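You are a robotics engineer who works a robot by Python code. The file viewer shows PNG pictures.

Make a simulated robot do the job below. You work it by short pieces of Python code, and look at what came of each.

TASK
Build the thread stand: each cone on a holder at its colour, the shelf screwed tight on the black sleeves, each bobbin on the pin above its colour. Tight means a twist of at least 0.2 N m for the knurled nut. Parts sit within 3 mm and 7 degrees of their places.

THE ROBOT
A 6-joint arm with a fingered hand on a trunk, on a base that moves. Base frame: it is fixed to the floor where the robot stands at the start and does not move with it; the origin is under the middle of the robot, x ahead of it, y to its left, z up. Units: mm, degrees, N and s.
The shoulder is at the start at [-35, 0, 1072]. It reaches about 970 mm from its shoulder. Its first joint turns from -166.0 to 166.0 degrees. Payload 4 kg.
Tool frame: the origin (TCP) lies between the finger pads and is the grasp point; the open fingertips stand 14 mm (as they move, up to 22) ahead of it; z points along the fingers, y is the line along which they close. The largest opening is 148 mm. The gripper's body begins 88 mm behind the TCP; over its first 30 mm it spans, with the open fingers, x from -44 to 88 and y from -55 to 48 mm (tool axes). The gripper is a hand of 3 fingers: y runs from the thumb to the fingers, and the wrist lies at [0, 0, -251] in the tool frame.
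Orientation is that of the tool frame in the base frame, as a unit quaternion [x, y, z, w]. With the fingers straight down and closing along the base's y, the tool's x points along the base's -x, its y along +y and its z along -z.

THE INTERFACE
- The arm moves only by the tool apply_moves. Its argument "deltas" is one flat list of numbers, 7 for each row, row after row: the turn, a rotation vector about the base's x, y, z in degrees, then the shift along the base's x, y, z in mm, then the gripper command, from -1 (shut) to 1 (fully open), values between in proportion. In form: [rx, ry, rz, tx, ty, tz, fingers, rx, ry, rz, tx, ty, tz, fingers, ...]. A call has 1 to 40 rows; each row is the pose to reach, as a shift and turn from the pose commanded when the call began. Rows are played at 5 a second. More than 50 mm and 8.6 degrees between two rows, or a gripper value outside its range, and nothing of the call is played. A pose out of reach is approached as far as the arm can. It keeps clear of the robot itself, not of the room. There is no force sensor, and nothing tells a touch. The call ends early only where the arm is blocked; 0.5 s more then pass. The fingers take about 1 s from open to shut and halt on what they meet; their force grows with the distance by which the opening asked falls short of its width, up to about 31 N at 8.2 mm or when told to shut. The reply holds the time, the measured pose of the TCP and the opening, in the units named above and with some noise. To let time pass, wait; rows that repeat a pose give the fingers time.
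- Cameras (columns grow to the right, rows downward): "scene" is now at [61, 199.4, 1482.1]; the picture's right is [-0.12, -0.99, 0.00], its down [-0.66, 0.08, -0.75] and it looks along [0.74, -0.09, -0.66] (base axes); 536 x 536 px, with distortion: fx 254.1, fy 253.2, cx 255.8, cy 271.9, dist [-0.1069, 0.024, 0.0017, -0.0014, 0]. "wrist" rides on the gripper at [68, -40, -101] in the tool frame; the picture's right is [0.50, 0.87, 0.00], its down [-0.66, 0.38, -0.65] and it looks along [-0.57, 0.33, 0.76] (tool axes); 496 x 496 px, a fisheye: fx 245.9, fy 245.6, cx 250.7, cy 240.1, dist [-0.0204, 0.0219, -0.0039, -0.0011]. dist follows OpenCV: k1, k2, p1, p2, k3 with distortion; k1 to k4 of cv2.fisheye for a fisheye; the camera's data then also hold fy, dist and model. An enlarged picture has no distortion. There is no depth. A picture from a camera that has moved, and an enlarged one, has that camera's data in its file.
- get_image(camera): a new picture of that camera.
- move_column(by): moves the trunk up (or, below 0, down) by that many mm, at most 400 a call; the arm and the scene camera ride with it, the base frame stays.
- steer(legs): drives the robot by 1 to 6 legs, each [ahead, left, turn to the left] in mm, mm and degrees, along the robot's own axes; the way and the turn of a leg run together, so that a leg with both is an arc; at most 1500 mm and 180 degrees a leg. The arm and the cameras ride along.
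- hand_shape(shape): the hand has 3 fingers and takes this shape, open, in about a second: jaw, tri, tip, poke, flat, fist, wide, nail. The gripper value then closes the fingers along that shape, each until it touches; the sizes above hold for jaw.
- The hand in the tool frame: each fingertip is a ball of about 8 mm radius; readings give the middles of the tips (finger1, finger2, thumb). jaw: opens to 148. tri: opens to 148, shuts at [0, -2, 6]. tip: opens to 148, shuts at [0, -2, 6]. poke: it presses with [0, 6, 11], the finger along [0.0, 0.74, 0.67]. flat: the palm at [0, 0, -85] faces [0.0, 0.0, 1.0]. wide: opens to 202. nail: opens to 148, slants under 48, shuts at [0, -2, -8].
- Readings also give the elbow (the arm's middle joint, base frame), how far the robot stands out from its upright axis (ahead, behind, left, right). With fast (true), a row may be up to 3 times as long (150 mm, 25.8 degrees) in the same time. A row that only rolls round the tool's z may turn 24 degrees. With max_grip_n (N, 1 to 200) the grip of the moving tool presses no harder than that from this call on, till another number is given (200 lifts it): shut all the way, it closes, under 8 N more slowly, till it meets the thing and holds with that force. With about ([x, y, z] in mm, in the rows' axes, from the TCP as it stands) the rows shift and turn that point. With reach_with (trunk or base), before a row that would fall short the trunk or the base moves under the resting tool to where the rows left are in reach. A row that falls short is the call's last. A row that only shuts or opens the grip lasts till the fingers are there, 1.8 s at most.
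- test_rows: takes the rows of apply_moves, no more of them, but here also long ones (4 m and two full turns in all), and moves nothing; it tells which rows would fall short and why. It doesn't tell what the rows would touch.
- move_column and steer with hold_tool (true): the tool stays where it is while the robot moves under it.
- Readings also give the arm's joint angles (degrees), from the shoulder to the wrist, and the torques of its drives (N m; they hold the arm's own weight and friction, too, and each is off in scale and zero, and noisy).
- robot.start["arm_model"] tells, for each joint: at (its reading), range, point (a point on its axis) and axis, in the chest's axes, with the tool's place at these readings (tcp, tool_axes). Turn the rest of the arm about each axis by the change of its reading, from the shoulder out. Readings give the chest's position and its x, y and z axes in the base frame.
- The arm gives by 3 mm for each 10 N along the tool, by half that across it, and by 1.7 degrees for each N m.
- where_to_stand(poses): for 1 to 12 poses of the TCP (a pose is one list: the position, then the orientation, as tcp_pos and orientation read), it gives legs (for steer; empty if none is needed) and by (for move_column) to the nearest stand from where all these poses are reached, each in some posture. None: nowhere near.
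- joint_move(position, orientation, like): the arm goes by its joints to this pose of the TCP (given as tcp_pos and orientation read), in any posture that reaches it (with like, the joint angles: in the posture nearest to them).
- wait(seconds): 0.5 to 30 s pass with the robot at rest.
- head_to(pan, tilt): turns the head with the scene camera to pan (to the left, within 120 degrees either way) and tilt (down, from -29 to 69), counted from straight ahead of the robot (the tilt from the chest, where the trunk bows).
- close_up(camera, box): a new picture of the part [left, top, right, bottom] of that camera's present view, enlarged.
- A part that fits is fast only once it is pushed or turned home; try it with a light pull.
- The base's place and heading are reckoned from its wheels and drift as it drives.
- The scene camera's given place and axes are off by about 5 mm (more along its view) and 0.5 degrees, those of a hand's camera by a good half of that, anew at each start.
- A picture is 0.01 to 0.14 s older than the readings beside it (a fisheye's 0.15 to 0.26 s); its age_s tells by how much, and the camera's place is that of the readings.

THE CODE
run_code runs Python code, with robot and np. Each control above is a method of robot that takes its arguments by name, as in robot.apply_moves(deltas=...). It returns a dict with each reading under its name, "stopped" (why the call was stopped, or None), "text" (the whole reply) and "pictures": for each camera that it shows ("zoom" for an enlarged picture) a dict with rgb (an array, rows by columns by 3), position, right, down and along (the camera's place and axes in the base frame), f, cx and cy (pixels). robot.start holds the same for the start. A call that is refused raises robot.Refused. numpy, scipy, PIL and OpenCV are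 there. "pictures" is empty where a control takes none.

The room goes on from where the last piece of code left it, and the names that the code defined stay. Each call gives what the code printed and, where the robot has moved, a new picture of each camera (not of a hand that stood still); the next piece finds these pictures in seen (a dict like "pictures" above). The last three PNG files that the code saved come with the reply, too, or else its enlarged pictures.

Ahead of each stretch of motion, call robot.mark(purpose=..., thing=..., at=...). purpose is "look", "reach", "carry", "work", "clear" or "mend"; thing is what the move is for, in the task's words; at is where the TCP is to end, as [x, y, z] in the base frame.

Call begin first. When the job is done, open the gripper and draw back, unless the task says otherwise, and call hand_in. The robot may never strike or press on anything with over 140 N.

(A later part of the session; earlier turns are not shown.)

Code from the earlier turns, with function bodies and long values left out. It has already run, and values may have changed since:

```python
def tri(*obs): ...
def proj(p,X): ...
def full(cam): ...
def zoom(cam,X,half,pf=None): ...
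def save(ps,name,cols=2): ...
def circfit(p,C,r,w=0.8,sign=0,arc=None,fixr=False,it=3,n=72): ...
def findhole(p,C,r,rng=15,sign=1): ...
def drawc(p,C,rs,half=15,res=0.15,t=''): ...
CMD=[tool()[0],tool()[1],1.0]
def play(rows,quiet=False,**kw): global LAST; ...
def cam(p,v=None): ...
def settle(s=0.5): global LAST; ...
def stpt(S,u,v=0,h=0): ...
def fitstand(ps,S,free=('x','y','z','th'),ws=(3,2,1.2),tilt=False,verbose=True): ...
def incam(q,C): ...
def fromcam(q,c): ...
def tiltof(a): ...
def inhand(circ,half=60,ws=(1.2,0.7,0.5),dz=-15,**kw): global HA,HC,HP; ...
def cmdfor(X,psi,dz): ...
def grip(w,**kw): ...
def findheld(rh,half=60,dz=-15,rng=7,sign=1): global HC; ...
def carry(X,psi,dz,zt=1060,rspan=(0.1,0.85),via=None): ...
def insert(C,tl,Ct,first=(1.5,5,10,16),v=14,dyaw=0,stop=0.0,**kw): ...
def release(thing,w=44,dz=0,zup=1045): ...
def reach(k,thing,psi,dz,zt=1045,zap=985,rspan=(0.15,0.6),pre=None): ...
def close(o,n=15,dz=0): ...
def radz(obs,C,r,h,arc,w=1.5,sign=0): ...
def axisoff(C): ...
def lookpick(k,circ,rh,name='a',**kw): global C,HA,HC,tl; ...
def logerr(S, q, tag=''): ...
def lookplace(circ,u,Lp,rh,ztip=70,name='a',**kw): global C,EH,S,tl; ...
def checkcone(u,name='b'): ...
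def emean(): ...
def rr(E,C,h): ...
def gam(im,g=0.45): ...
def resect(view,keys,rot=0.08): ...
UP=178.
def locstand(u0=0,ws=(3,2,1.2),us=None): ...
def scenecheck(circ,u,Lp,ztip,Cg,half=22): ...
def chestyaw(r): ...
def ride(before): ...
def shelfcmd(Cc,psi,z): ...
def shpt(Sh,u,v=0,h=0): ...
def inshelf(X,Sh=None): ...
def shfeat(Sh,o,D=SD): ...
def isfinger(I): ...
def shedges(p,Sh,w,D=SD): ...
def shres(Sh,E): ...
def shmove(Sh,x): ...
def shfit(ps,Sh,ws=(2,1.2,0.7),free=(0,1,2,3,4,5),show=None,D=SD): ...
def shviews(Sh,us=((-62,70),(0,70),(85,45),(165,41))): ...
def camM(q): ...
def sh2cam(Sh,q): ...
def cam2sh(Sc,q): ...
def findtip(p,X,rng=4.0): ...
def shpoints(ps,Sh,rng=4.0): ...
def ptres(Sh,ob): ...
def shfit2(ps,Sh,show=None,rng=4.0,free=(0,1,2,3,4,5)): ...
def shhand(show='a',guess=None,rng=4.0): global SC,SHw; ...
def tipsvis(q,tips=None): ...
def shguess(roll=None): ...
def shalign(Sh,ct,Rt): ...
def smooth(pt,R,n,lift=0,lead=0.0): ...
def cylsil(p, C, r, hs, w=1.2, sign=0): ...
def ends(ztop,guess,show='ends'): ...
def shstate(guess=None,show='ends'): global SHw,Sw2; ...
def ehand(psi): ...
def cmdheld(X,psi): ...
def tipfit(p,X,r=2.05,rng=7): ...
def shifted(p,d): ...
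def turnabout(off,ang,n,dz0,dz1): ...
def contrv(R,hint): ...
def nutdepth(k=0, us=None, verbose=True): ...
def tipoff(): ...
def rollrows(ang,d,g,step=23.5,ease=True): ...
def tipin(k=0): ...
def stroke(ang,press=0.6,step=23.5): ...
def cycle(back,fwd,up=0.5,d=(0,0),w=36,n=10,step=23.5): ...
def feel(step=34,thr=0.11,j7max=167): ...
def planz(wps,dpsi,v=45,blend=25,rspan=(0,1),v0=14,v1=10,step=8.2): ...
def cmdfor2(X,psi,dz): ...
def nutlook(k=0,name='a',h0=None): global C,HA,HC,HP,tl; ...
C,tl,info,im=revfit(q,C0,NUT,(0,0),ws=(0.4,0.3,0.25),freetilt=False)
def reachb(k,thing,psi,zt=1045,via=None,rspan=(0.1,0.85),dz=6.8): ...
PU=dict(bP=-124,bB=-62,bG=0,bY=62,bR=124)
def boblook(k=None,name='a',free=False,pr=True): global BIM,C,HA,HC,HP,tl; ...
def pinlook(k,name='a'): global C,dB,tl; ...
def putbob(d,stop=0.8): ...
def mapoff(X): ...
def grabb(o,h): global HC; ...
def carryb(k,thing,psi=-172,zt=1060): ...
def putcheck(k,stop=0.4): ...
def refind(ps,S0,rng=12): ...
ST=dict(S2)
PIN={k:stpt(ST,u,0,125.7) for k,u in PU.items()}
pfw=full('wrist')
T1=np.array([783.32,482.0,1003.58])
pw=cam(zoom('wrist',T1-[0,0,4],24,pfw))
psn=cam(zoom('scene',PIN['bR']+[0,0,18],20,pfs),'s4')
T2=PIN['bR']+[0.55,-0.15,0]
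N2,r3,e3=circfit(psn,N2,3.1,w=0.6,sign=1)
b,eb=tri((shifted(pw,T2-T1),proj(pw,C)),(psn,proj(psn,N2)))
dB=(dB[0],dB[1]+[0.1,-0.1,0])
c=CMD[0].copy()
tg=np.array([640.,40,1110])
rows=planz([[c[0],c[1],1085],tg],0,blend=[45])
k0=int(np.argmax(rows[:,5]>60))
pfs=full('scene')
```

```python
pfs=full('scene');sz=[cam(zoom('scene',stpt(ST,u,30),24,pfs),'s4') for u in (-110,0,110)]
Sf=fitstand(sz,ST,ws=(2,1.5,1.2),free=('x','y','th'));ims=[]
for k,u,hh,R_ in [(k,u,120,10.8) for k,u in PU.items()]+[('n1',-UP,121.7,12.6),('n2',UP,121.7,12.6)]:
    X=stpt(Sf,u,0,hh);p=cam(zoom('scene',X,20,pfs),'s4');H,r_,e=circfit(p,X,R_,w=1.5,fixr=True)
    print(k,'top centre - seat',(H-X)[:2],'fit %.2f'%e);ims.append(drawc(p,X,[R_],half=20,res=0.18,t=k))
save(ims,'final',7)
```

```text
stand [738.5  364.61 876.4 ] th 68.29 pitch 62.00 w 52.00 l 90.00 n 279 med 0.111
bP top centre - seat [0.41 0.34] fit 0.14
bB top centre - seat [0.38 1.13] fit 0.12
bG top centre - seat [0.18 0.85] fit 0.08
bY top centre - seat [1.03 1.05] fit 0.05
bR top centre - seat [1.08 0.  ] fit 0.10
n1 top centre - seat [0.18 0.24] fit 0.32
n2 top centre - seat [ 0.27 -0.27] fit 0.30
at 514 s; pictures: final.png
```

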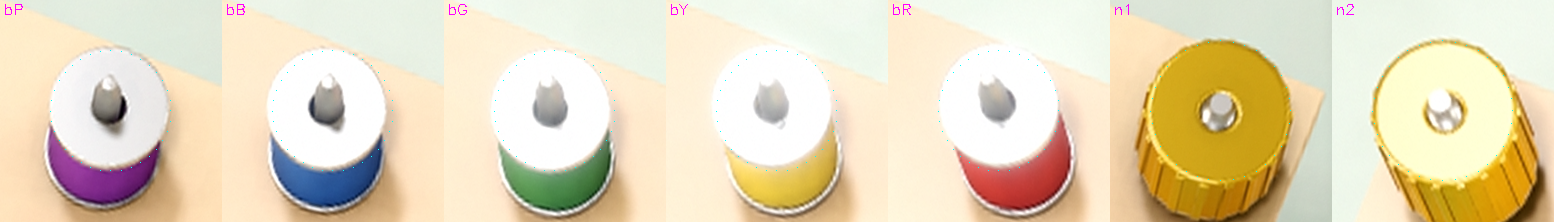

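Request:
hand_in()

```text
Handed in.
```

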